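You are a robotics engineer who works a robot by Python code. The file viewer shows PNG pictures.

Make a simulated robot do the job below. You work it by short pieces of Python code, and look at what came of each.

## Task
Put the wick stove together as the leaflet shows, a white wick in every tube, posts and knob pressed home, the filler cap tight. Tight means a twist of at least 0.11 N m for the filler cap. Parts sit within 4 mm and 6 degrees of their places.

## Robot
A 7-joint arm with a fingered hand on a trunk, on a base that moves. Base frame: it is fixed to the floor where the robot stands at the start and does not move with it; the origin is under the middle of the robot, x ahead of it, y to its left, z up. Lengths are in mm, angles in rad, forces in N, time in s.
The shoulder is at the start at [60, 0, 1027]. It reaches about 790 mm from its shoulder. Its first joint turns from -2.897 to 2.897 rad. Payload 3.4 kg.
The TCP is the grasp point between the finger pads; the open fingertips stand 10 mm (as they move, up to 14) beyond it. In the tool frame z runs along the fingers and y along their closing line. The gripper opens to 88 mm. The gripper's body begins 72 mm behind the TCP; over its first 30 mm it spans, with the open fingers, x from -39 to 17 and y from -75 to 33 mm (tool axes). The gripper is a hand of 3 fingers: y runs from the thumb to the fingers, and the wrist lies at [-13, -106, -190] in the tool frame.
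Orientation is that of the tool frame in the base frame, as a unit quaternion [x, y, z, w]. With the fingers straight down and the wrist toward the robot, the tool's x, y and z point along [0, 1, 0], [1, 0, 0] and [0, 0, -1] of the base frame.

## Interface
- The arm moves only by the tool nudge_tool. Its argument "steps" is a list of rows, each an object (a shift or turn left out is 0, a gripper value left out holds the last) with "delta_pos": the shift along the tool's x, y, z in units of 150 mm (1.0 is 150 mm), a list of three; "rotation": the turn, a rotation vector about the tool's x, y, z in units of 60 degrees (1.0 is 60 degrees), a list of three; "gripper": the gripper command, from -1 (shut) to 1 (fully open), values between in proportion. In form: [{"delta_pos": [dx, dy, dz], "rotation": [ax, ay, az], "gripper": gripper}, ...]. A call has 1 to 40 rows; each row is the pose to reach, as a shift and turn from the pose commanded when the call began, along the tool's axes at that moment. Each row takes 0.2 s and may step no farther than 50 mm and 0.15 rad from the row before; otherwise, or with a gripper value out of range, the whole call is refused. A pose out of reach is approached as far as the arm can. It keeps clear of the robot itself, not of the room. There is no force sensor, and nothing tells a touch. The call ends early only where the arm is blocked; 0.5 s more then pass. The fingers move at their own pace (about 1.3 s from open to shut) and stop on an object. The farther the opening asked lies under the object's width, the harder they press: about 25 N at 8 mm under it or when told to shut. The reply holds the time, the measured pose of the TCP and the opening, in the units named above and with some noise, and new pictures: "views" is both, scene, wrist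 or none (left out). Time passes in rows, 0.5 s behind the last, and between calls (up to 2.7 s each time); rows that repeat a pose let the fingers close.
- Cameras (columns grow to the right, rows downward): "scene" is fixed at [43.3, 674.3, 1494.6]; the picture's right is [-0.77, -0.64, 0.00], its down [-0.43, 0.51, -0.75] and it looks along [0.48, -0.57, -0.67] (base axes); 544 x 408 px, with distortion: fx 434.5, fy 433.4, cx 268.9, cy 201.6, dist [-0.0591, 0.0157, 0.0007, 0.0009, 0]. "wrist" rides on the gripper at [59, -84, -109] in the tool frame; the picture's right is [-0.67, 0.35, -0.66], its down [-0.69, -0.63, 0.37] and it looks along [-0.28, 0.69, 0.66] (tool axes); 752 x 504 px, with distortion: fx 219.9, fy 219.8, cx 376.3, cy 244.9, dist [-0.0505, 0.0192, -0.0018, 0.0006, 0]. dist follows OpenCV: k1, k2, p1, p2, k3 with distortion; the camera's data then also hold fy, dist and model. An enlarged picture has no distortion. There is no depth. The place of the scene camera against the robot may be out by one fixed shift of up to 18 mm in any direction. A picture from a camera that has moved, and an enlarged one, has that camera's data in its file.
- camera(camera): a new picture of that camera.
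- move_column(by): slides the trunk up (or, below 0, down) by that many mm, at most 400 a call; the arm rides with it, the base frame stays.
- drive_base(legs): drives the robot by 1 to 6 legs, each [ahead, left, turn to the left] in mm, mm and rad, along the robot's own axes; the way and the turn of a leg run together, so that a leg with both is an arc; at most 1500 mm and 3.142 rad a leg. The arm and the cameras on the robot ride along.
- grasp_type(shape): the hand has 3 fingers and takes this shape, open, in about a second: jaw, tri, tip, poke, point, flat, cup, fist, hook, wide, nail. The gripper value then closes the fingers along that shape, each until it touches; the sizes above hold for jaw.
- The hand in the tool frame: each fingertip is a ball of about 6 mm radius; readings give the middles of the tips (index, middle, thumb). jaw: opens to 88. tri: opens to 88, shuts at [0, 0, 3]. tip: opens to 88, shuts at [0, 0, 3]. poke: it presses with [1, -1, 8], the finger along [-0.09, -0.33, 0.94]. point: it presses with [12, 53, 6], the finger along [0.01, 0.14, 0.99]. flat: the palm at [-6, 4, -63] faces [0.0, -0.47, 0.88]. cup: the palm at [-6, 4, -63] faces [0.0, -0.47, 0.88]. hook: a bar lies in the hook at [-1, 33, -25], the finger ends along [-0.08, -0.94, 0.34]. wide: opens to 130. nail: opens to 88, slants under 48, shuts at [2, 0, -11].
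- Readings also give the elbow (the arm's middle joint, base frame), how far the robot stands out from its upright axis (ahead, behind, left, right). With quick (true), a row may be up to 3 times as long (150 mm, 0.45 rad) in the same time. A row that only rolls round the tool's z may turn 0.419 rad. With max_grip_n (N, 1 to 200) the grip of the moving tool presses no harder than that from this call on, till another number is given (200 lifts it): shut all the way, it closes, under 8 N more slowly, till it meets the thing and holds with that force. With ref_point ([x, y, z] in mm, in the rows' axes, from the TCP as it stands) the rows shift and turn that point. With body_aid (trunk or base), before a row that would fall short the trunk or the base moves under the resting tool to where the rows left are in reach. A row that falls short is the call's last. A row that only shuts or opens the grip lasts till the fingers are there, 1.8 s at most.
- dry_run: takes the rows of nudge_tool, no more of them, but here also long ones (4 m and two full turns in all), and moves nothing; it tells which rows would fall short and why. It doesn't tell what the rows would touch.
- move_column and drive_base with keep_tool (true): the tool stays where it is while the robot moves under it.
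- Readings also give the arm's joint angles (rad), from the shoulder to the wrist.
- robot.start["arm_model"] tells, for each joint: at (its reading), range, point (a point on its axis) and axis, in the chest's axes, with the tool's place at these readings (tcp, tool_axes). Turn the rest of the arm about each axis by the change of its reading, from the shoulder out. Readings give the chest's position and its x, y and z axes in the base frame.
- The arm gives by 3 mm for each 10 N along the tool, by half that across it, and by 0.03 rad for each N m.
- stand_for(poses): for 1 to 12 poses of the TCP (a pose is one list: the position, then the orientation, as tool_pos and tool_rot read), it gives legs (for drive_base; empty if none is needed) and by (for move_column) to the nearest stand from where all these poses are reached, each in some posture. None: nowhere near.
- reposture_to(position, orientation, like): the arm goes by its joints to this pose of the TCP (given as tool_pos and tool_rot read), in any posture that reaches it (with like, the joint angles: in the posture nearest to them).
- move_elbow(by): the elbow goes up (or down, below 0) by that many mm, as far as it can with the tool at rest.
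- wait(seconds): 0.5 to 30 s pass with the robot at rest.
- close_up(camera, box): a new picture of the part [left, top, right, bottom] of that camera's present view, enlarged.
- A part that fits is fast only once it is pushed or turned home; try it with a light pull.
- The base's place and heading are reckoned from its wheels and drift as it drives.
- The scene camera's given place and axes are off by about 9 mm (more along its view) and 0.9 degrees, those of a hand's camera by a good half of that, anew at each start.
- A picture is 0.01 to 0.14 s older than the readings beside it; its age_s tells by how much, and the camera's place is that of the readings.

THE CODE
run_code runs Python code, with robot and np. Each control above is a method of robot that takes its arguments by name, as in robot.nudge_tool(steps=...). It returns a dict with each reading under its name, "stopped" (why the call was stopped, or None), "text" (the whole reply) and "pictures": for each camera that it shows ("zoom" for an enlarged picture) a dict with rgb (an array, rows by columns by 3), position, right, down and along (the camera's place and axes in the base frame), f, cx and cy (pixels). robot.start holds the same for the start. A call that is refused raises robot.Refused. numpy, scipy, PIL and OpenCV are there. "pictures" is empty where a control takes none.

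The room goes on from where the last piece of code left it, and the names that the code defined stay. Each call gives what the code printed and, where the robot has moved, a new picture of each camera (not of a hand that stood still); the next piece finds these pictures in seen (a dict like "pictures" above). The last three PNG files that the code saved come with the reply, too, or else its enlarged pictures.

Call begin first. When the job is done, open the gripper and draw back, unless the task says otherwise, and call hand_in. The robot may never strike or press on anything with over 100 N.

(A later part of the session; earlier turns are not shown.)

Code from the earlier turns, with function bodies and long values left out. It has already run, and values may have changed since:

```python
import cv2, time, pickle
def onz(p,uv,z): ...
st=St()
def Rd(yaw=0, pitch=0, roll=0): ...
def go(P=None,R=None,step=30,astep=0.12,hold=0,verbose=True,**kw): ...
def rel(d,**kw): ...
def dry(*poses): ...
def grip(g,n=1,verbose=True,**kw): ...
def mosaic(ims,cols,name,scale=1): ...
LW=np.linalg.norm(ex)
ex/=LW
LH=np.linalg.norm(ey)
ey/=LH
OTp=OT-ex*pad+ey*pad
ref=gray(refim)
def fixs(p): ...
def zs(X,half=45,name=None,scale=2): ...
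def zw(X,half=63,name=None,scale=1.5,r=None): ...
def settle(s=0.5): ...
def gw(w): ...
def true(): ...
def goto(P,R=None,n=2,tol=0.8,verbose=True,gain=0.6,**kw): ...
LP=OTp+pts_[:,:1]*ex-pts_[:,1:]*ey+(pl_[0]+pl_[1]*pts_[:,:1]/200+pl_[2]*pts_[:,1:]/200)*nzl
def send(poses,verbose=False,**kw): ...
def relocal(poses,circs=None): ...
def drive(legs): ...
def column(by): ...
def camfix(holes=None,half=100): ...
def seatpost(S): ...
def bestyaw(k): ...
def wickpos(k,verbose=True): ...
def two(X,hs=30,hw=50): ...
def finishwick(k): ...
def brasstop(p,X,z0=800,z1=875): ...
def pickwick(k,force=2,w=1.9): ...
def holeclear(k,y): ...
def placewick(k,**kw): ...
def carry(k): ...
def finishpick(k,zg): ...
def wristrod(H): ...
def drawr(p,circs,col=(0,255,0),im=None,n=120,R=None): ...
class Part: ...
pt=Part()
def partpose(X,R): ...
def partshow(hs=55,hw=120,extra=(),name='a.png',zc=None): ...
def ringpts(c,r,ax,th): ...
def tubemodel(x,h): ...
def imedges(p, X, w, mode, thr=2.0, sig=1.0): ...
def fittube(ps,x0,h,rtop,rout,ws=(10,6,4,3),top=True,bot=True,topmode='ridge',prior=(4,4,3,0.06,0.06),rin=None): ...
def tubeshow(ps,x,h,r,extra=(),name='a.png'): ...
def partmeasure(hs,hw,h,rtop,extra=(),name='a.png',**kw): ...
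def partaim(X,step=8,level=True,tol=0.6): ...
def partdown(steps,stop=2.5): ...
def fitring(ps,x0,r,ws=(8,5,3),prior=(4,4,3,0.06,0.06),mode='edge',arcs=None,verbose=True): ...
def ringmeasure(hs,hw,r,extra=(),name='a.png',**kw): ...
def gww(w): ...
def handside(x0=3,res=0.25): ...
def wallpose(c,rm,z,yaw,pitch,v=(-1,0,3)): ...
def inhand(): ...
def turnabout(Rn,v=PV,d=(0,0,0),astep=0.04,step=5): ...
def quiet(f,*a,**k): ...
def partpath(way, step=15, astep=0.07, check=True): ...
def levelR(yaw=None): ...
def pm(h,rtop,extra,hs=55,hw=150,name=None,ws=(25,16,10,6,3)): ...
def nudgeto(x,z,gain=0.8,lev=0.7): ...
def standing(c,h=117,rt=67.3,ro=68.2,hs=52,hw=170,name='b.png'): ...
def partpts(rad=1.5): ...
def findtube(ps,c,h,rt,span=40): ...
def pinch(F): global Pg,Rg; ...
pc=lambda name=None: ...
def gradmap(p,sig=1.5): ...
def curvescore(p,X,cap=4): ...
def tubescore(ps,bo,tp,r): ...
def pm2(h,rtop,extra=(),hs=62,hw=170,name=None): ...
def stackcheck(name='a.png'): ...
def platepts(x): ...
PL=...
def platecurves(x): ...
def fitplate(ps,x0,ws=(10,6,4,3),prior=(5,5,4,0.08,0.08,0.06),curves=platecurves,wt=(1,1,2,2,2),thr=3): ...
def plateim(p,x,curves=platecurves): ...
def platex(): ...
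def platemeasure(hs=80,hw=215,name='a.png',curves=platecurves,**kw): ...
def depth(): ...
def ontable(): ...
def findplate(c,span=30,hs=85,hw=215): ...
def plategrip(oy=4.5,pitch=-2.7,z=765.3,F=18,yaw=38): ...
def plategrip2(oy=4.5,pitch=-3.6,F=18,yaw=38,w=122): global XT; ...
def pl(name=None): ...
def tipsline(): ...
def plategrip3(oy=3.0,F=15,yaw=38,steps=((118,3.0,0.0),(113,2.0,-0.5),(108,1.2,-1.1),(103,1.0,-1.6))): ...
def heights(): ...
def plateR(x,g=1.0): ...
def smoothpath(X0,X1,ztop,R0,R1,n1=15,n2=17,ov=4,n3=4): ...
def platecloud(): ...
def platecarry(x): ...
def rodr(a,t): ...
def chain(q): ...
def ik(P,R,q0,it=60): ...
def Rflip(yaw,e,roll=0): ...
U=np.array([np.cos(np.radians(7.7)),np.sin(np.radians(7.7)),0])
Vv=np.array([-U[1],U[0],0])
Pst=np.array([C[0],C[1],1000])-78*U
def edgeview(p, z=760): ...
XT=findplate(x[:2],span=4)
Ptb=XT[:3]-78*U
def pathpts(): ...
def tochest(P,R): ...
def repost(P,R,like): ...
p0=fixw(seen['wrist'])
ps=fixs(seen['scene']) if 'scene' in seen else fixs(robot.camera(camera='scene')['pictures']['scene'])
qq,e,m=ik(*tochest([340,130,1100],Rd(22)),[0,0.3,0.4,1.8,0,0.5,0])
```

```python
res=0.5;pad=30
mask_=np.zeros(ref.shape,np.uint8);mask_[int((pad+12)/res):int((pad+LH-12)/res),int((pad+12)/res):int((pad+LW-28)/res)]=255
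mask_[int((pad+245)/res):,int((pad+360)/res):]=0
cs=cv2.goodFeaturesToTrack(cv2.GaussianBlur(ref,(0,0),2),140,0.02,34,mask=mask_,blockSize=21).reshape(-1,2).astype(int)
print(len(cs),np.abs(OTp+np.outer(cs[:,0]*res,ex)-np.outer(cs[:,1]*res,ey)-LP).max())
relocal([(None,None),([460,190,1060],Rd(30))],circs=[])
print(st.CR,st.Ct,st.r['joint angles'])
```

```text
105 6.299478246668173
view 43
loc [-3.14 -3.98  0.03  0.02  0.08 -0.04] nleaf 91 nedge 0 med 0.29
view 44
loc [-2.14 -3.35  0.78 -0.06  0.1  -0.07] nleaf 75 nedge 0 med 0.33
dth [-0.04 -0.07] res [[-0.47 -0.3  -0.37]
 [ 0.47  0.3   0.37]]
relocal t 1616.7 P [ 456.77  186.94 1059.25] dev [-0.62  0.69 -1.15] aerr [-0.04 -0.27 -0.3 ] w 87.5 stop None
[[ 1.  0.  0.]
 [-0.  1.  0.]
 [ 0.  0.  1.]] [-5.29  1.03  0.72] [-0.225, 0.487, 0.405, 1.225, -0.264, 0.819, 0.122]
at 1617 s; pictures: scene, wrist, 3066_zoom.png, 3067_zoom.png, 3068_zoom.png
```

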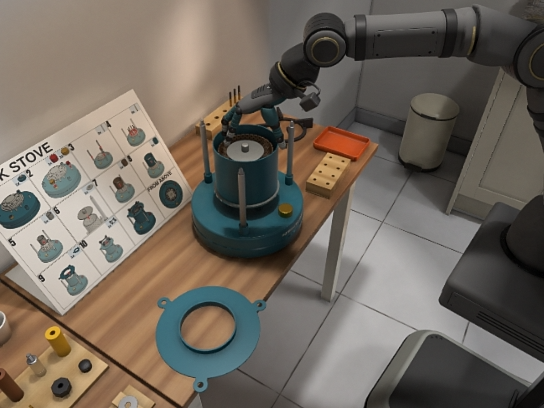

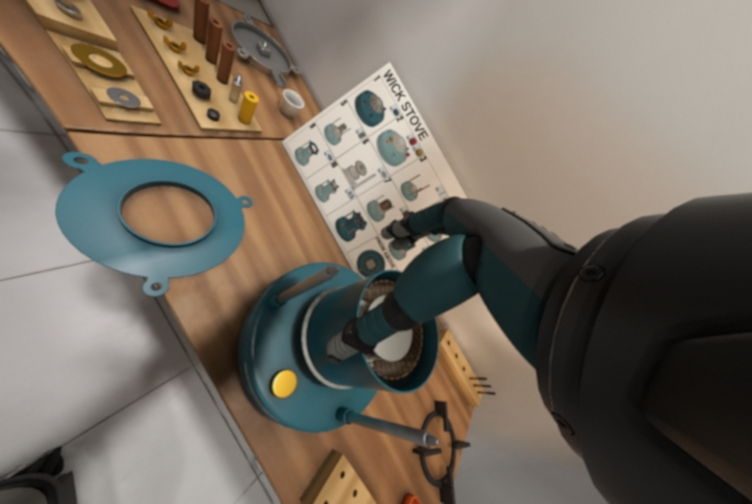

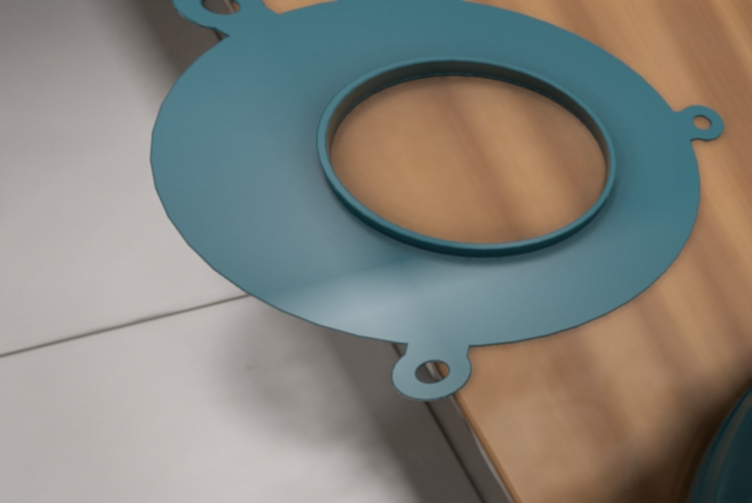

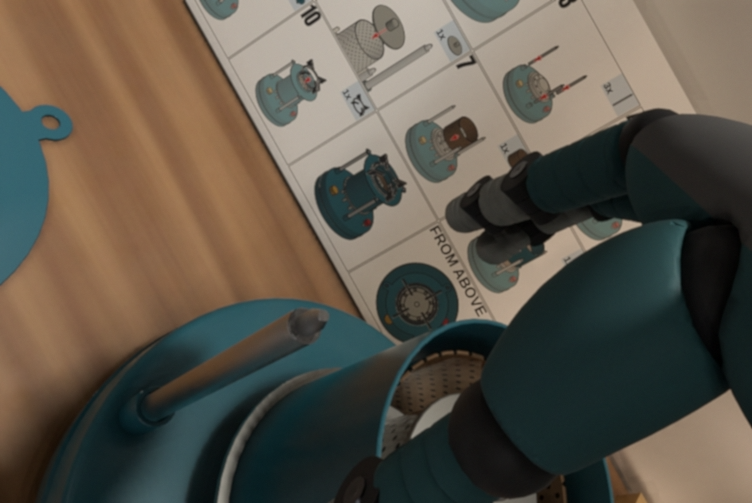

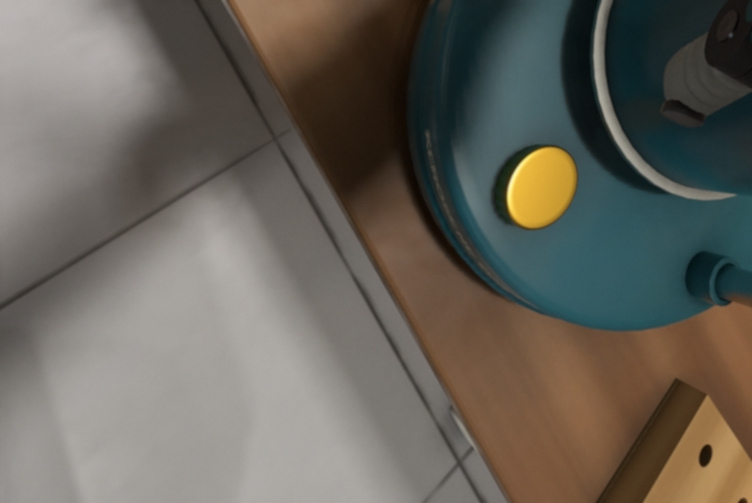

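```python
go([330,230,1080],Rd(30),verbose=False);go([200,280,1050],Rd(35),verbose=False)
column(-90)
q=np.array(st.r['joint angles']);print(q)
Pu=np.array([230,350,900.]);Ru=Rflip(7.7,25)
qq,e,m=ik(*tochest(Pu,Ru),[-0.86,1.47,0.78,1.24,0.72,-1.59,2.28]);print(qq.round(2),e,m)
Cp=np.array(st.r['chest position'])+st.Ct
for t in np.linspace(0,1,9):
    p_,r_,pts,_=chain(q+(qq-q)*t);print((p_+Cp).round(),(pts[5]+Cp).round(),(pts[3]+Cp).round())
```

```text
column None [-86.8, -97.6, 941.0] tool moved [ 0.22 -0.2  -0.04] aerr [-0.23  0.04  0.05]
[-0.36 -0.02  0.73  1.57 -0.32  1.03  0.58]
[-1.15  0.75  0.39  1.68  1.36 -1.43  2.34] 7.224671628433626e-16 0.5722758371302081
[ 201.  278. 1052.] [ 122.  208. 1242.] [ -20.  -68. 1203.]
[ 168.  367. 1049.] [ 129.  228. 1212.] [   1.  -57. 1200.]
[ 145.  436. 1064.] [ 130.  250. 1177.] [  19.  -42. 1194.]
[ 145.  481. 1081.] [ 124.  272. 1139.] [  33.  -23. 1186.]
[ 168.  503. 1081.] [ 112.  293. 1098.] [  43.   -2. 1175.]
[ 202.  500. 1055.] [  94.  311. 1054.] [  49.   21. 1162.]
[ 231.  472. 1006.] [  71.  324. 1009.] [  50.   45. 1147.]
[243. 419. 949.] [ 44. 332. 962.] [  46.   69. 1131.]
[230. 350. 900.] [ 14. 333. 916.] [  38.   91. 1112.]
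at 1623 s; pictures: scene, wrist
```

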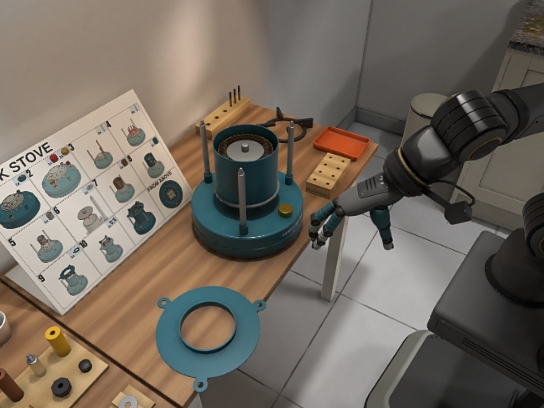

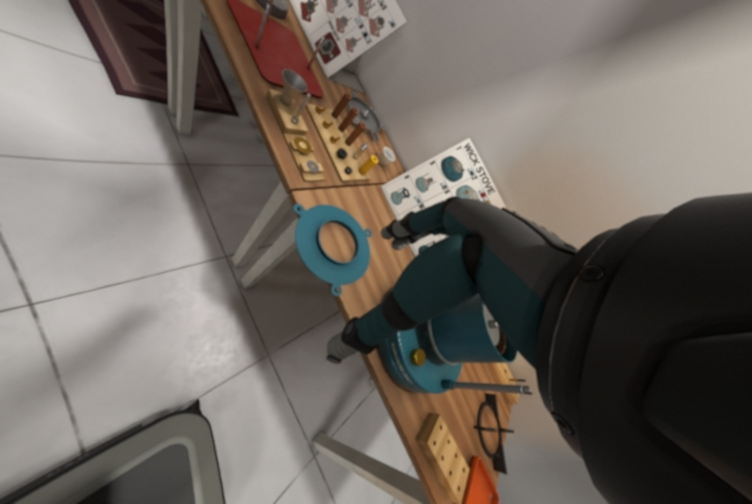

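```python
repost(Pu,Ru,qq);grip(gw(30),max_grip_n=15)
print(dry((Ptb-60*U,Ru),(Ptb,Ru),(Ptb+40*U+[0,0,30],Ru),(np.array([*(Ptb+40*U)[:2],1030]),Ru),(Pst+[0,0,30],Ru),(Pst-[0,0,8],Ru),(Pst-[0,0,8]-60*U,Ru)))
```

```text
None [-1.145, 0.742, 0.401, 1.684, 1.354, -1.435, 2.34]
repost t 1627.0 P [230.15 350.53 900.14] dev [0.15 0.53 0.14] aerr [-0.01  0.1  -0.01] w 87.5 stop None
 t 1629.0 P [230.2  350.53 900.14] dev [0.2  0.53 0.14] aerr [-0.04  0.06  0.02] w 30.8 stop None
every row is in reach
fingertips at the last pose, as now bent (base frame): [[423.0, 97.0, 974.0], [421.0, 111.0, 974.0], [403.0, 102.0, 1011.0]]
at 1629 s; pictures: scene, wrist
```

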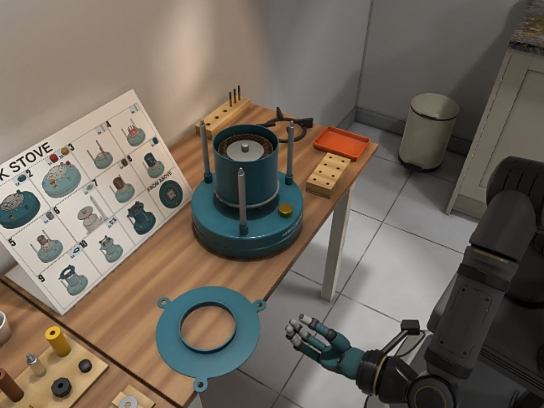

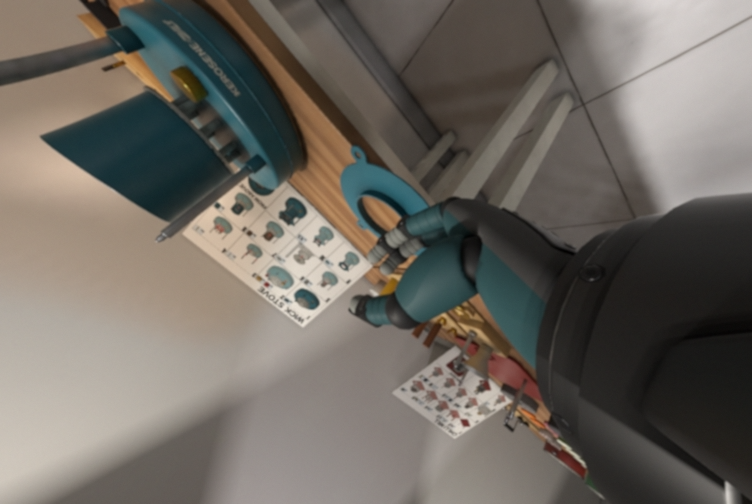

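```python
st.off=np.zeros(3)
Pp=XT[:3]-135*U;Pp[2]=761
go([*(Pp-30*U)[:2],820],Ru,verbose=False)
goto(Pp,Ru,step=15)
print(st.r['joint angles'],st.r['fingertips'])
ontable();x=platemeasure(hs=75,hw=130)
print(x[:3]-XT[:3])
```

```text
at [268.11 376.64 760.83] miss [-0.77  0.12 -0.17] off [-0.38  0.06 -0.08] aerr [ 0.06  0.01 -0.09] w 30.9
[-1.178, 1.208, 0.298, 1.335, 1.206, -1.379, 2.464] [[7.1, 21.5, 2.9], [-6.4, 20.8, 2.4], [0.0, -20.8, 1.8]]
TCP z 760.8 dz -0.2 30.9   tips (r, height over plate): [(124.2, -20.4), (124.9, -20.0), (142.9, 17.4)]
1631.6 centre [402.67 394.79 763.56] relC [-139.46  274.48] tilt [ 0.13 -0.34] yaw 0.34 med 0.30 inhand [ -0.18  54.91 124.21] dz -0.2 30.9 [[7.1, 21.5, 2.9], [-6.4, 20.8, 2.4], [0.0, -20.8, 1.8]]
[0.01 0.18 0.56]
at 1632 s; pictures: scene, wrist, a.png
```

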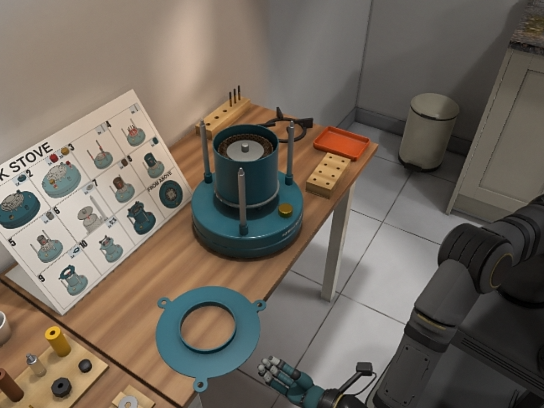

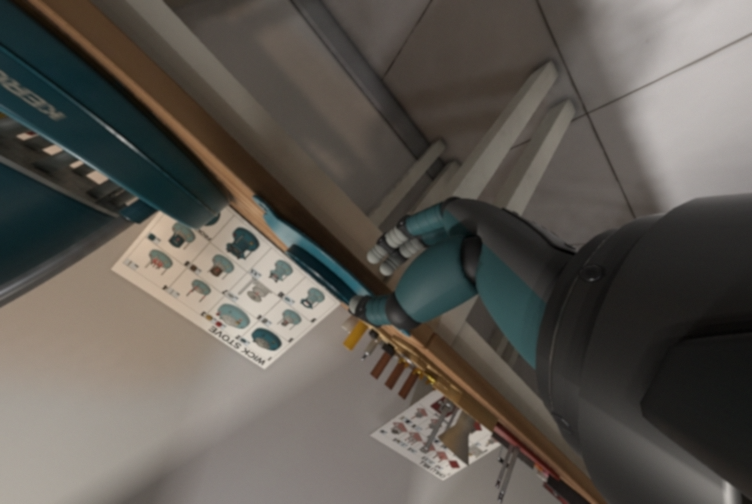

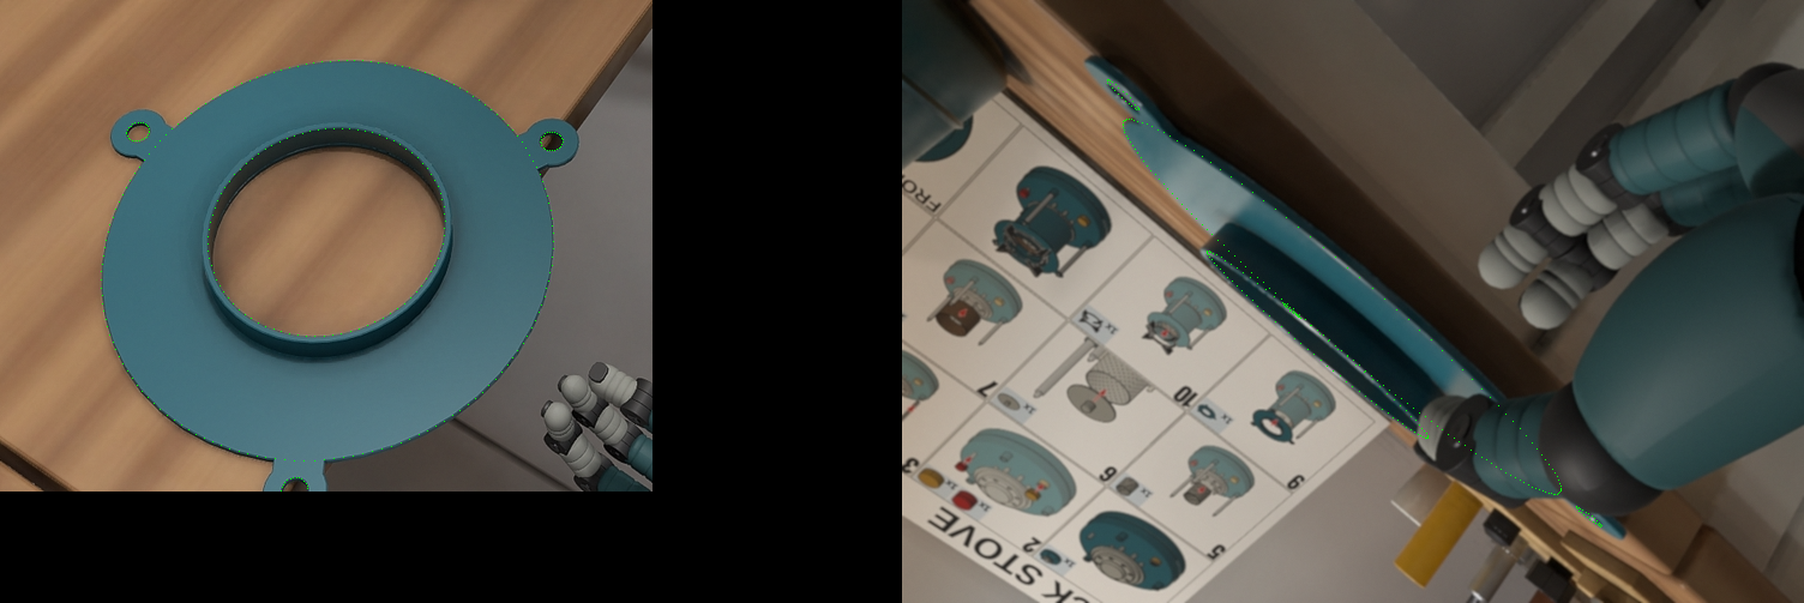

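```python
grip(gw(22),verbose=False)
Pp=XT[:3]-82.5*U;Pp[2]=760.5
goto(Pp,Ru,step=8,tol=0.6);ontable()
grip(gw(10),verbose=False,max_grip_n=6);settle(0.5);ontable()
grip(-1,verbose=False,max_grip_n=6);settle(1);ontable()
grip(-1,verbose=False,max_grip_n=15);settle(1);ontable()
x=platemeasure(hs=75,hw=130)
print(x[:3]-XT[:3])
```

```text
at [320.92 383.3  760.71] miss [ 0.01 -0.26  0.21] off [0.19 0.   0.04] aerr [ 0.06  0.05 -0.06] w 20.7
TCP z 760.7 dz 0.2 20.7   tips (r, height over plate): [(73.3, -15.8), (73.5, -16.2), (87.2, 15.5)]
TCP z 760.5 dz -0.1 10.5   tips (r, height over plate): [(74.9, -11.3), (75.7, -11.2), (85.4, 8.8)]
TCP z 760.4 dz -0.1 0.8   tips (r, height over plate): [(77.3, -6.6), (77.1, -6.5), (83.3, 6.8)]
TCP z 760.0 dz -0.6 1.5   tips (r, height over plate): [(78.0, -7.2), (77.9, -7.0), (83.3, 3.6)]
1641.1 centre [402.65 394.73 765.77] relC [-139.48  274.42] tilt [-2.51 -0.54] yaw 0.42 med 0.29 inhand [-0.5  29.19 77.73] dz -0.6 1.5 [[6.6, 5.9, 2.9], [-7.3, 5.8, 3.1], [0.4, -6.2, 2.3]]
[-0.01  0.12  2.77]
at 1641 s; pictures: scene, wrist, a.png
```

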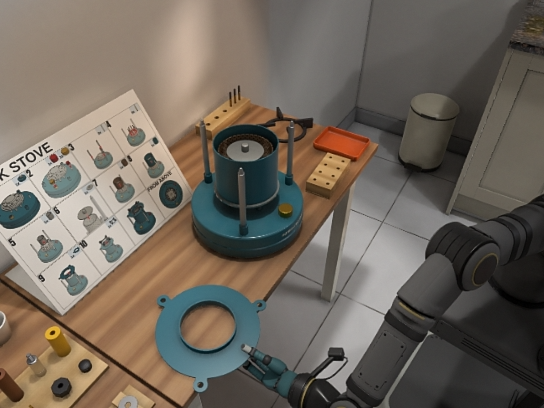

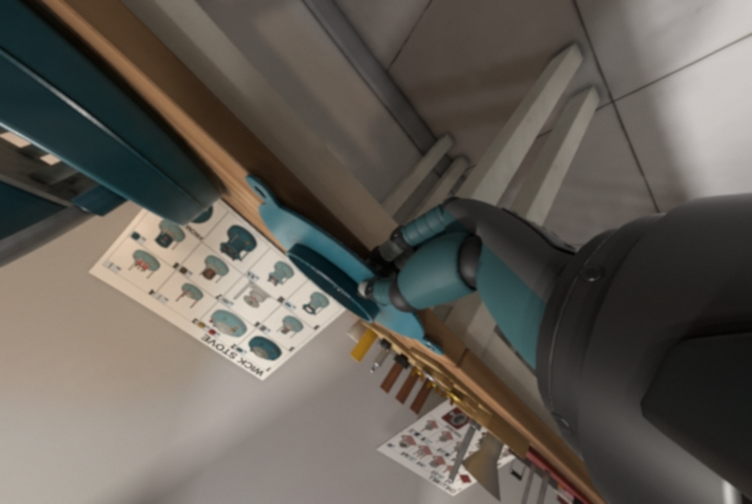

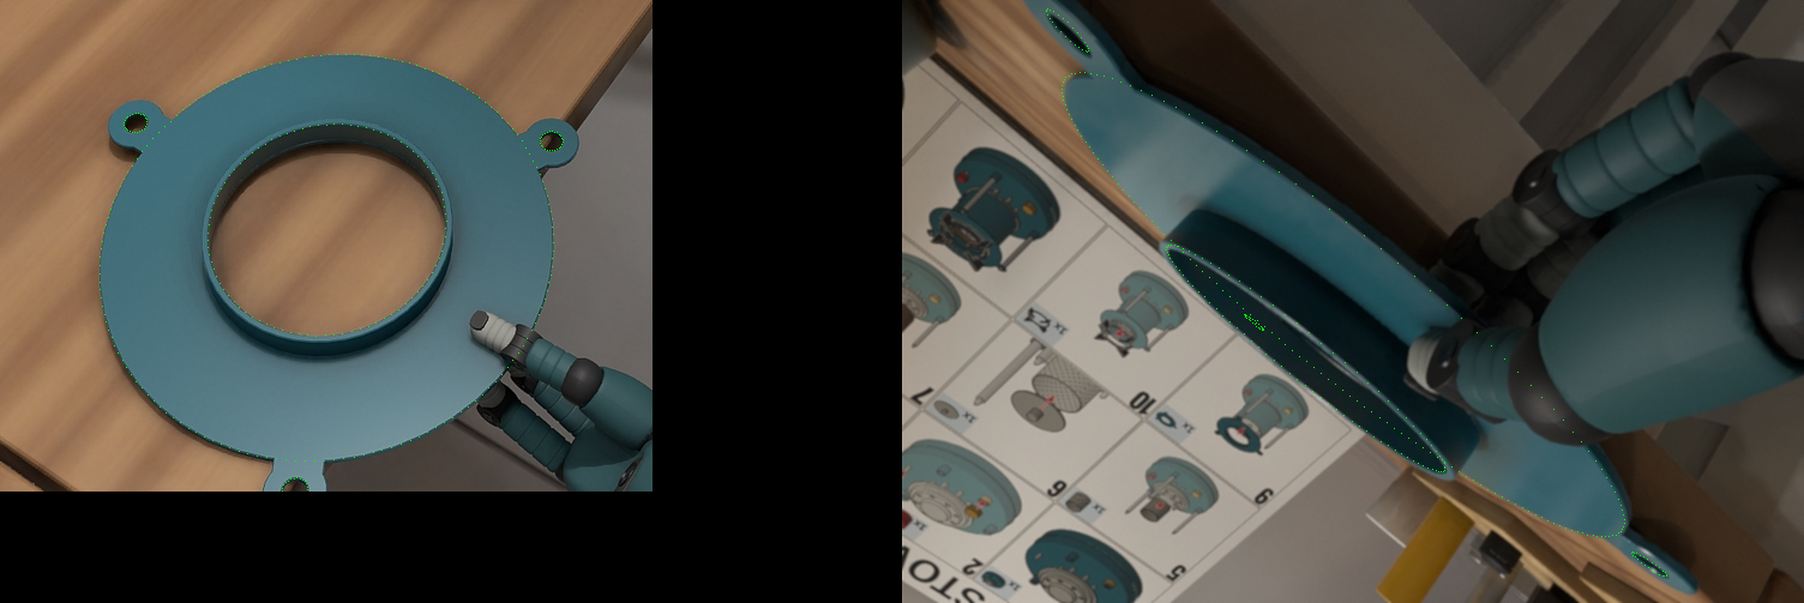

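```python
def pe(name=None,hs=75,hw=130):
    x=quiet(platemeasure,name=name,hs=hs,hw=hw);P,R=true()
    print('t %.1f U %.1f V %.1f z %.1f tiltU %.1f tiltV %.1f yaw %.1f med %.2f inhand %s dev %s w %.1f'%(st.r['t'],x[:3]@U,x[:3]@Vv,x[2],np.degrees(x[3:5]@U[:2]),np.degrees(x[3:5]@Vv[:2]),np.degrees(x[5]),fitplate.med,pt.top.round(1),(P-st.P).round(1),st.r['width']),end='');depth();return x
for i in range(3):
    rel([0,0,2.5],verbose=False);x=pe()
for i in range(4):
    settle(4);x=pe()
```

```text
t 1642.0 U 450.9 V 341.0 z 767.1 tiltU -1.6 tiltV -0.2 yaw -2.8 med 0.27 inhand [-3.7 30.5 76.9] dev [-0.4  0.3 -0. ] w 2.7   tips (r, height over plate): [(78.4, -6.0), (77.5, -7.3), (82.9, 4.6)]
t 1642.7 U 450.9 V 341.1 z 770.6 tiltU -1.7 tiltV -0.3 yaw -2.8 med 0.26 inhand [-3.4 29.7 76.6] dev [0.2 0.8 0.4] w 2.8   tips (r, height over plate): [(77.8, -6.5), (77.0, -7.8), (82.3, 4.0)]
t 1643.2 U 451.0 V 341.2 z 773.5 tiltU -2.0 tiltV -0.1 yaw -2.7 med 0.28 inhand [-3.8 29.9 76.9] dev [0.  0.4 0.4] w 2.8   tips (r, height over plate): [(78.2, -6.5), (77.3, -7.8), (82.6, 4.0)]
t 1647.2 U 451.4 V 342.5 z 773.7 tiltU -2.3 tiltV 0.5 yaw -4.3 med 0.56 inhand [-5.1 29.8 77.2] dev [0.1 0.4 0.5] w 1.7   tips (r, height over plate): [(79.9, -3.2), (77.6, -5.8), (83.5, 5.3)]
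t 1651.2 U 451.7 V 342.6 z 774.5 tiltU -2.1 tiltV 1.2 yaw -4.5 med 0.56 inhand [-5.1 29.3 77.7] dev [0.1 0.5 0.6] w 0.5   tips (r, height over plate): [(79.7, -5.5), (78.3, -7.8), (84.2, 4.6)]
t 1655.2 U 451.5 V 342.4 z 775.2 tiltU -2.5 tiltV 2.6 yaw -6.0 med 0.28 inhand [-4.9 28.7 77.9] dev [0.1 0.5 0.6] w 1.8   tips (r, height over plate): [(79.6, -6.2), (77.6, -7.5), (83.8, 4.2)]
t 1659.2 U 451.7 V 342.0 z 774.7 tiltU -2.3 tiltV 2.5 yaw -6.4 med 0.29 inhand [-4.5 29.1 77.9] dev [0.1 0.5 0.6] w 1.8   tips (r, height over plate): [(79.7, -6.0), (77.8, -7.4), (83.2, 3.9)]
at 1659 s; pictures: scene, wrist, 3115_zoom.png, 3117_zoom.png, 3118_zoom.png
```

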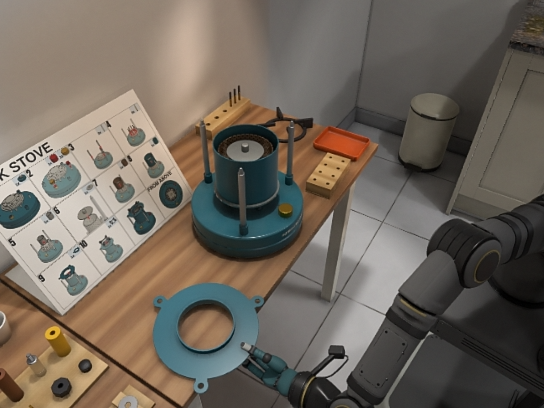

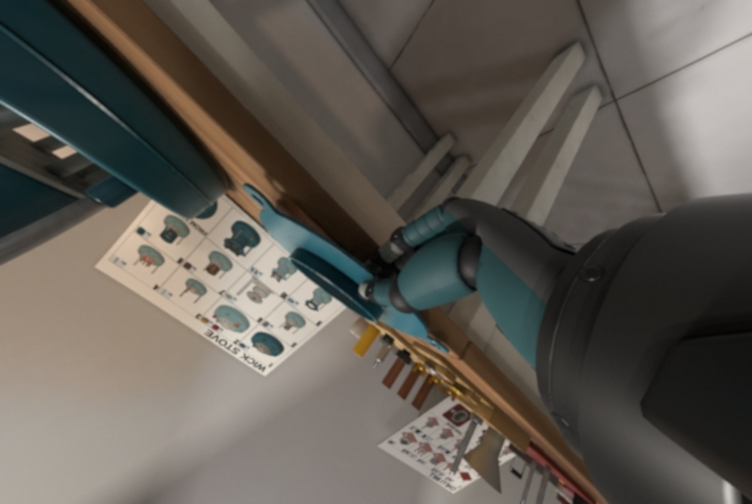

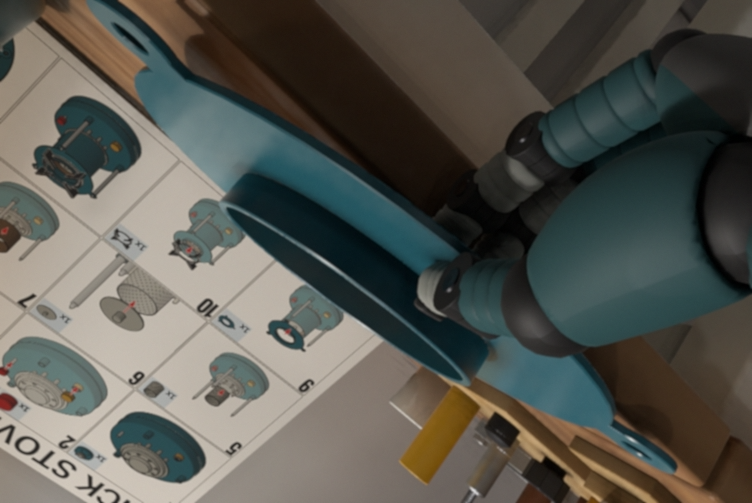

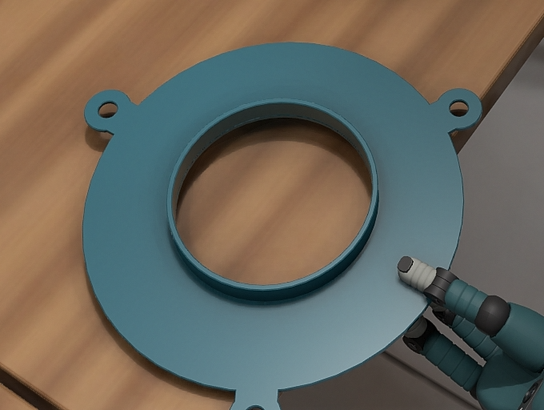

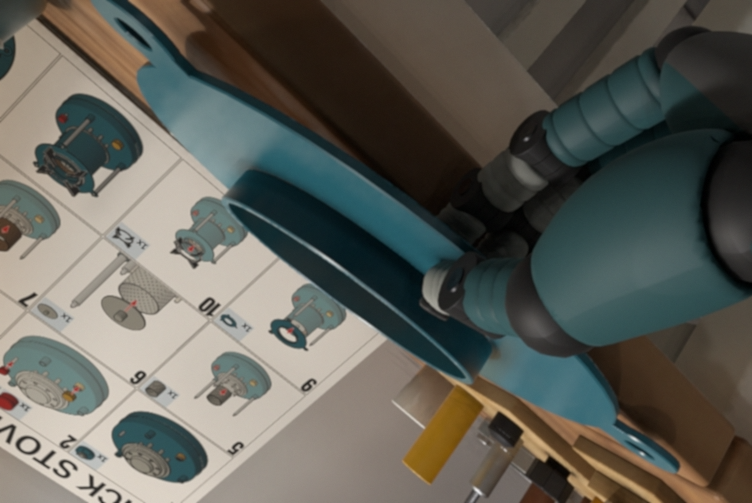

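```python
grip(-1,verbose=False,max_grip_n=10);settle(1);x=pe()
for i in range(5):
    settle(4);x=pe()
x=pe('a.png')
```

```text
t 1660.9 U 449.9 V 341.1 z 774.7 tiltU -1.5 tiltV 2.9 yaw -7.7 med 0.54 inhand [-3.6 28.5 76.2] dev [0.1 0.5 0.6] w 1.8   tips (r, height over plate): [(77.1, -7.7), (75.9, -8.8), (82.2, 3.5)]
t 1664.9 U 450.6 V 344.3 z 773.6 tiltU -1.9 tiltV 3.4 yaw -5.5 med 0.57 inhand [-6.8 29.8 76.4] dev [0.1 0.5 0.6] w 1.0   tips (r, height over plate): [(78.3, -6.3), (76.7, -7.6), (83.2, 5.6)]
t 1668.9 U 450.6 V 344.0 z 773.4 tiltU -2.0 tiltV 3.2 yaw -5.5 med 0.60 inhand [-6.5 29.9 76.3] dev [0.1 0.5 0.6] w 1.0   tips (r, height over plate): [(78.2, -6.0), (76.7, -7.3), (83.2, 5.9)]
t 1672.9 U 450.3 V 343.8 z 773.0 tiltU -2.2 tiltV 3.1 yaw -5.6 med 0.57 inhand [-6.3 30.1 75.9] dev [0.1 0.5 0.6] w 2.0   tips (r, height over plate): [(77.4, -5.6), (76.4, -6.8), (82.8, 6.5)]
t 1676.9 U 450.4 V 343.8 z 773.0 tiltU -2.1 tiltV 3.1 yaw -5.6 med 0.57 inhand [-6.3 30.2 75.9] dev [0.1 0.5 0.6] w 2.0   tips (r, height over plate): [(77.4, -5.6), (76.5, -6.8), (82.9, 6.5)]
t 1680.9 U 450.7 V 343.6 z 773.0 tiltU -2.2 tiltV 3.1 yaw -5.1 med 0.56 inhand [-6.1 30.3 76.2] dev [0.1 0.5 0.6] w 2.0   tips (r, height over plate): [(77.8, -5.5), (76.9, -6.6), (83.2, 6.7)]
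t 1680.9 U 450.8 V 343.4 z 773.0 tiltU -2.2 tiltV 3.3 yaw -6.1 med 0.49 inhand [-5.9 30.3 76.4] dev [0.1 0.5 0.6] w 2.0   tips (r, height over plate): [(77.8, -5.6), (77.0, -6.7), (83.3, 6.6)]
at 1681 s; pictures: scene, wrist, a.png
```

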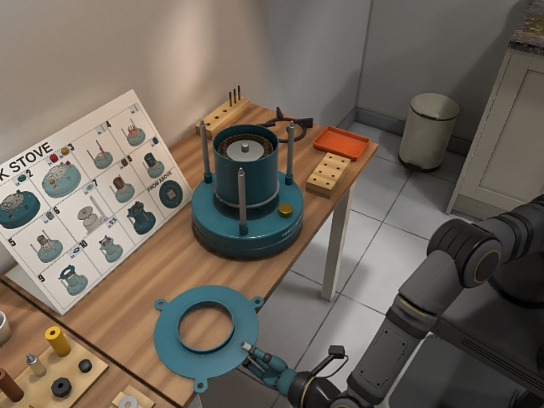

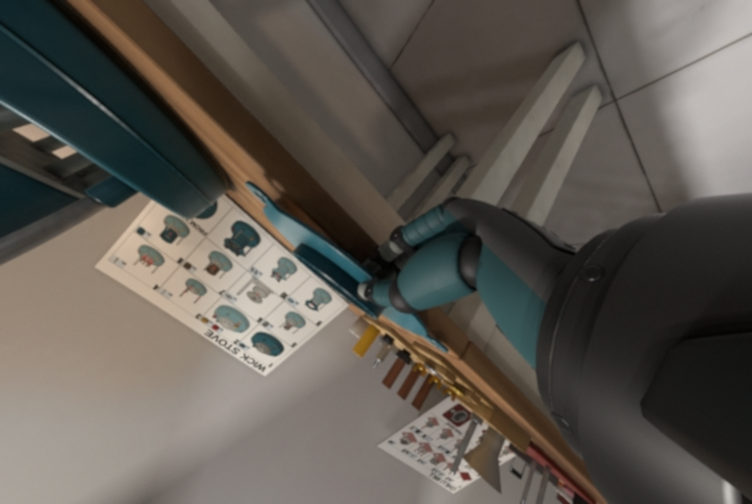

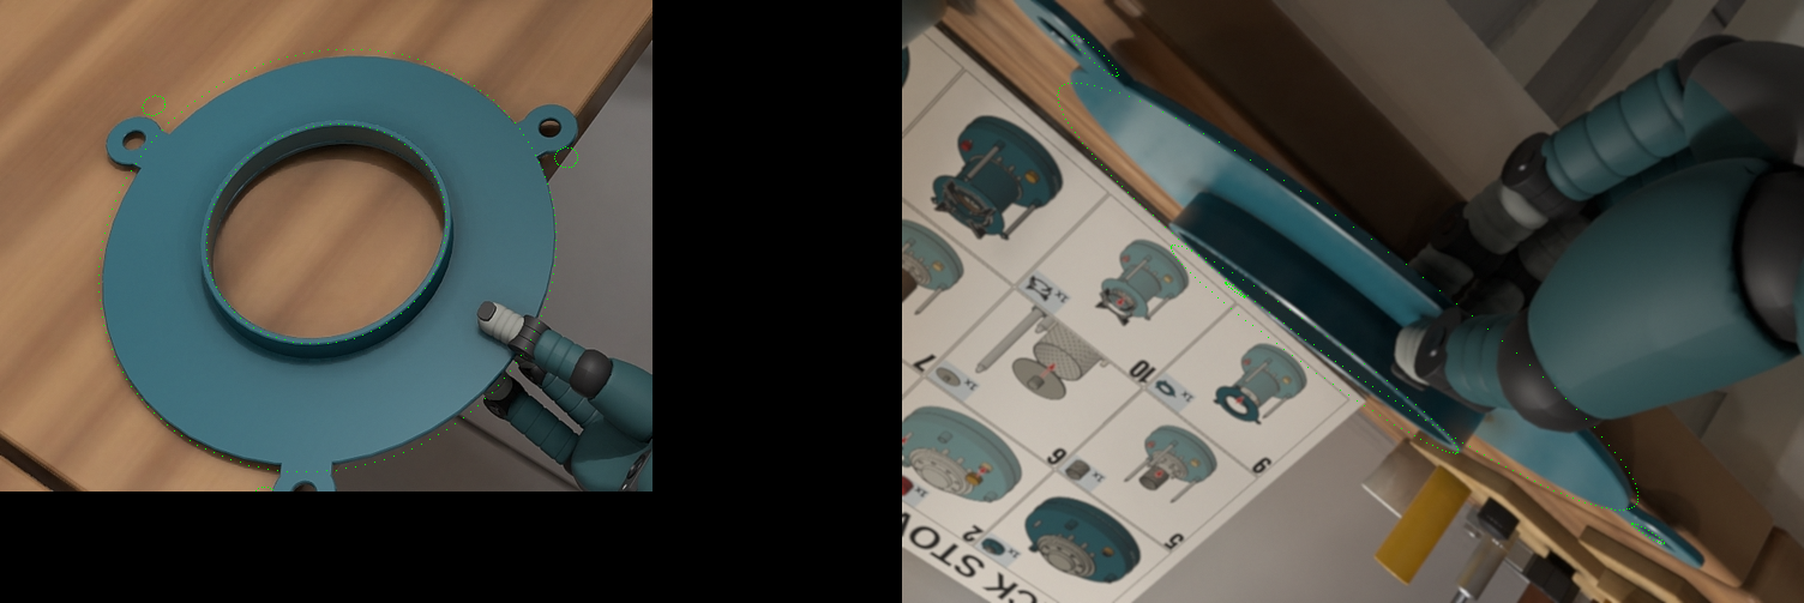

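```python
def platecurves2(x):
    Q=platepts(x);out=platecurves(x)
    for c,r,n in PL[2:]:
        a0=np.arctan2(c[1],c[0]);th=a0+np.linspace(-1.7,1.7,24);out.append(x[:3]+(c+np.stack([12.4*np.cos(th),12.4*np.sin(th),0*th],1))@Q.T)
    return out
WT8=(1,1,2,2,2,1,1,1)
def pscore(ps,x):
    cs_=platecurves2(x);w=(3,2,0.7,0.7,0.7,0.7,0.7,0.7)
    return sum(wk*curvescore(p,X,cap=6) for p in ps for wk,X in zip(w,cs_))
def pfit(ps,x0,piv,wide=True):
    def mk(dy,tu,tv):
        x=x0.copy();x[5]+=dy;x[3:5]+=tu*U[:2]+tv*Vv[:2];x[:3]=piv+platepts(x)@platepts(x0).T@(x0[:3]-piv);return x
    r_=np.radians
    cand=[mk(dy,tu,tv) for dy in r_(np.arange(-9,9.1,1.5) if wide else np.arange(-3,3.1,1.5)) for tu in r_((-4,-2,0,2,4) if wide else (-1.5,0,1.5)) for tv in r_((-3,0,3) if wide else (0,))]
    sc=np.array([pscore(ps,x) for x in cand]);best_=[]
    for i in np.argsort(-sc)[:4 if wide else 2]:
        x=fitplate(ps,cand[i],ws=(8,5,3),curves=platecurves2,wt=WT8)
        ys=r_(np.arange(-10,10.1,0.5));k=np.argmax([pscore(ps[:1],x+[0,0,0,0,0,d]) for d in ys])
        if abs(ys[k])>r_(0.6): x=fitplate(ps,x+[0,0,0,0,0,ys[k]],ws=(5,3),curves=platecurves2,wt=WT8)
        best_.append((pscore(ps,x),fitplate.med,x))
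    s,fitplate.med,x=max(best_,key=lambda t:t[0]);pfit.s=s;return x
def pe(name=None,hs=80,hw=135,wide=True):
    P,R=true();x0=platex();a=zs(x0[:3],hs);b=zw(x0[:3]-25*U,hw)
    x=pfit([a,b],x0,P,wide);pt.top=R.T@(x[:3]-P);pt.Q=R.T@platepts(x);pe.ps=(a,b)
    print('t %.1f U %.1f V %.1f z %.1f tiltU %.1f tiltV %.1f yaw %.1f med %.2f s %.0f inhand %s dev %s w %.1f'%(st.r['t'],x[:3]@U,x[:3]@Vv,x[2],np.degrees(x[3:5]@U[:2]),np.degrees(x[3:5]@Vv[:2]),np.degrees(x[5]),fitplate.med,pfit.s,pt.top.round(1),(P-st.P).round(1),st.r['width']),end='');depth()
    if name: mosaic([plateim(p,x,platecurves2) for p in (a,b)],2,name,1.2)
    return x
P,R=true();pt.Q=R.T@platepts(np.array([0,0,0,0,0,0.05]));pt.top=R.T@(np.array([*(451*U+342*Vv)[:2],770])-P)
import time;t0=time.time();x=pe('a.png');print(time.time()-t0)
```

```text
t 1680.9 U 452.6 V 341.5 z 769.5 tiltU 1.4 tiltV 2.1 yaw 2.3 med 0.31 s 98 inhand [-4.  34.3 76.4] dev [0.1 0.5 0.6] w 2.0   tips (r, height over plate): [(78.9, -6.5), (78.3, -7.9), (85.3, 5.1)]
6.613519906997681
at 1681 s; pictures: a.png
```

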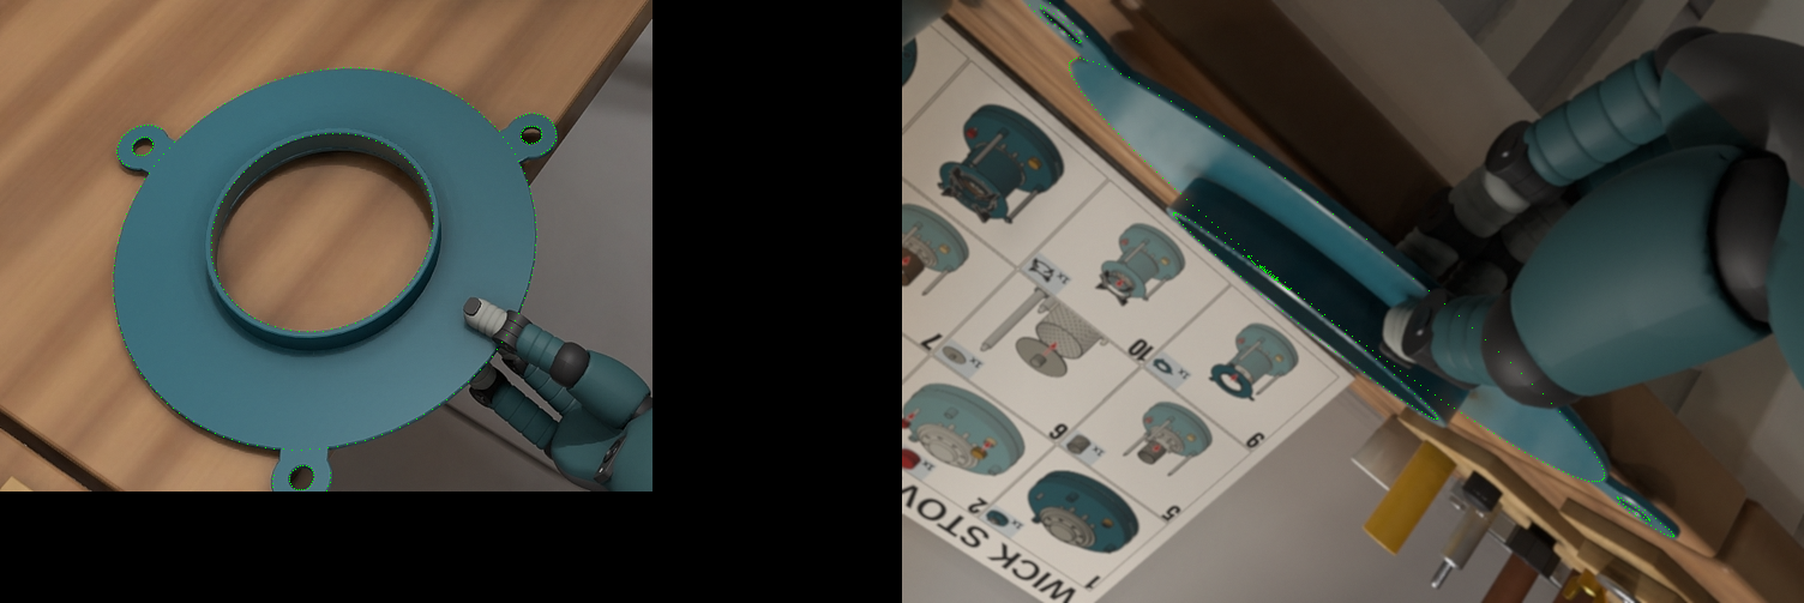

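```python
grip(-1,verbose=False,max_grip_n=12);settle(0.5)
rel([0,0,7],step=3.5,verbose=False);x=pe()
settle(10);x=pe(wide=False)
P0=st.P.copy()
send([(P0+d,st.R) for d in [[0,0,8],[0,0,0]]*3+[12*Vv,0*Vv,12*Vv,0*Vv,12*U,0*U,12*U,0*U]]);x=pe()
settle(10);x=pe('a.png',wide=False)
```

```text
t 1682.7 U 453.0 V 338.2 z 776.7 tiltU 0.6 tiltV 4.5 yaw 0.3 med 0.29 s 97 inhand [-0.2 33.5 76.5] dev [0.7 1.1 0.1] w 2.0   tips (r, height over plate): [(79.0, -6.3), (78.2, -7.0), (84.3, 4.9)]
t 1692.7 U 453.2 V 337.4 z 776.6 tiltU 0.8 tiltV 5.8 yaw 0.1 med 0.27 s 90 inhand [ 0.8 33.9 76.5] dev [0.8 1.2 0.3] w 0.9   tips (r, height over plate): [(78.6, -6.1), (78.4, -6.7), (84.4, 5.8)]
t 1695.9 U 452.9 V 340.1 z 777.6 tiltU 1.3 tiltV 5.7 yaw 2.1 med 0.30 s 88 inhand [-1.5 34.5 76.6] dev [0.  1.5 1.9] w 1.8   tips (r, height over plate): [(79.1, -6.5), (78.2, -7.4), (85.4, 3.9)]
t 1705.9 U 452.2 V 340.6 z 777.9 tiltU 0.9 tiltV 4.7 yaw 0.7 med 0.54 s 92 inhand [-2.  34.1 76. ] dev [0.1 1.5 2. ] w 0.8   tips (r, height over plate): [(78.4, -5.9), (78.7, -7.0), (83.7, 4.6)]
at 1706 s; pictures: scene, wrist, a.png
```

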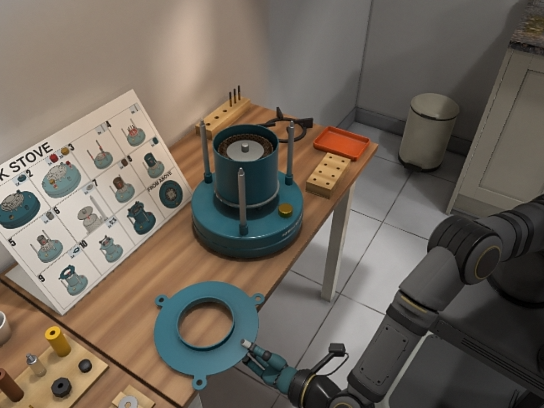

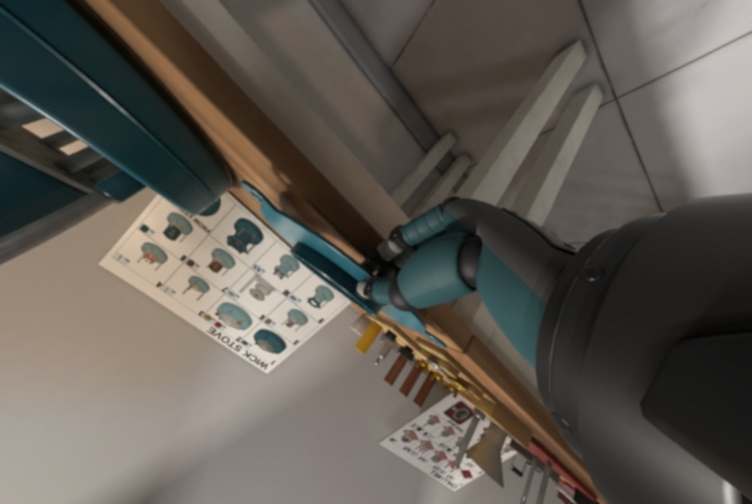

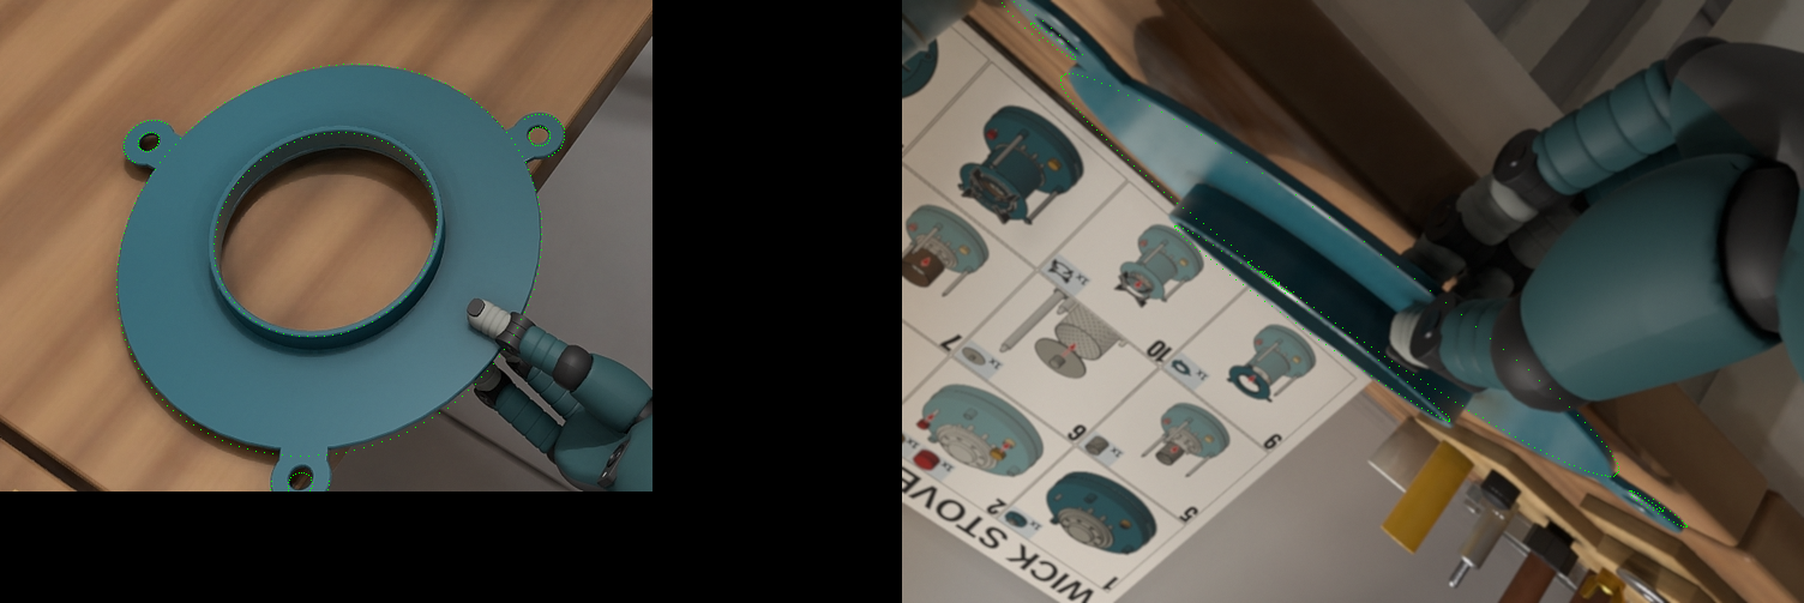

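```python
for i in range(5):
    x=pe();print('       ',st.r['fingertips']);settle(0.5)
x=pe('a.png')
```

```text
t 1705.9 U 453.2 V 339.2 z 777.9 tiltU 1.3 tiltV 2.8 yaw 1.2 med 0.35 s 98 inhand [-0.6 34.5 76.9] dev [0.1 1.5 2. ] w 0.8   tips (r, height over plate): [(79.3, -6.1), (79.8, -7.7), (84.8, 4.1)]
        [[7.4, 5.0, 3.5], [-7.1, 6.8, 2.0], [1.1, -6.5, 2.6]]
t 1706.4 U 453.3 V 339.1 z 777.6 tiltU 1.5 tiltV 3.3 yaw 1.1 med 0.31 s 94 inhand [-0.7 35.1 76.8] dev [0.1 1.4 2.2] w 0.8   tips (r, height over plate): [(79.4, -5.9), (79.8, -7.3), (84.9, 4.4)]
        [[7.4, 5.0, 3.5], [-7.1, 6.8, 2.0], [1.1, -6.5, 2.6]]
t 1706.9 U 453.4 V 339.0 z 777.4 tiltU 1.5 tiltV 3.3 yaw 1.1 med 0.32 s 95 inhand [-0.4 35.  76.9] dev [0.1 1.5 2. ] w 0.8   tips (r, height over plate): [(79.5, -5.9), (80.0, -7.4), (85.0, 4.3)]
        [[7.4, 5.0, 3.5], [-7.1, 6.8, 2.0], [1.1, -6.5, 2.6]]
t 1707.4 U 452.8 V 339.4 z 778.4 tiltU 1.2 tiltV 2.4 yaw 1.2 med 0.41 s 94 inhand [-0.8 33.9 76.8] dev [0.1 1.5 2. ] w 0.8   tips (r, height over plate): [(78.9, -6.4), (79.4, -8.1), (84.4, 3.8)]
        [[7.4, 5.0, 3.5], [-7.1, 6.8, 2.0], [1.1, -6.5, 2.6]]
t 1708.0 U 453.3 V 339.2 z 777.8 tiltU 1.5 tiltV 3.0 yaw 1.1 med 0.32 s 95 inhand [-0.6 34.7 76.9] dev [0.1 1.5 2. ] w 0.8   tips (r, height over plate): [(79.3, -6.2), (79.8, -7.7), (84.8, 4.0)]
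        [[7.4, 5.0, 3.5], [-7.1, 6.8, 2.0], [1.1, -6.5, 2.6]]
t 1708.5 U 452.6 V 344.4 z 777.1 tiltU 2.0 tiltV 0.5 yaw 3.8 med 0.32 s 95 inhand [-5.7 35.  76. ] dev [0.1 1.6 2.1] w 2.1   tips (r, height over plate): [(79.3, -5.9), (78.1, -6.4), (85.7, 4.9)]
at 1708 s; pictures: scene, wrist, a.png
```

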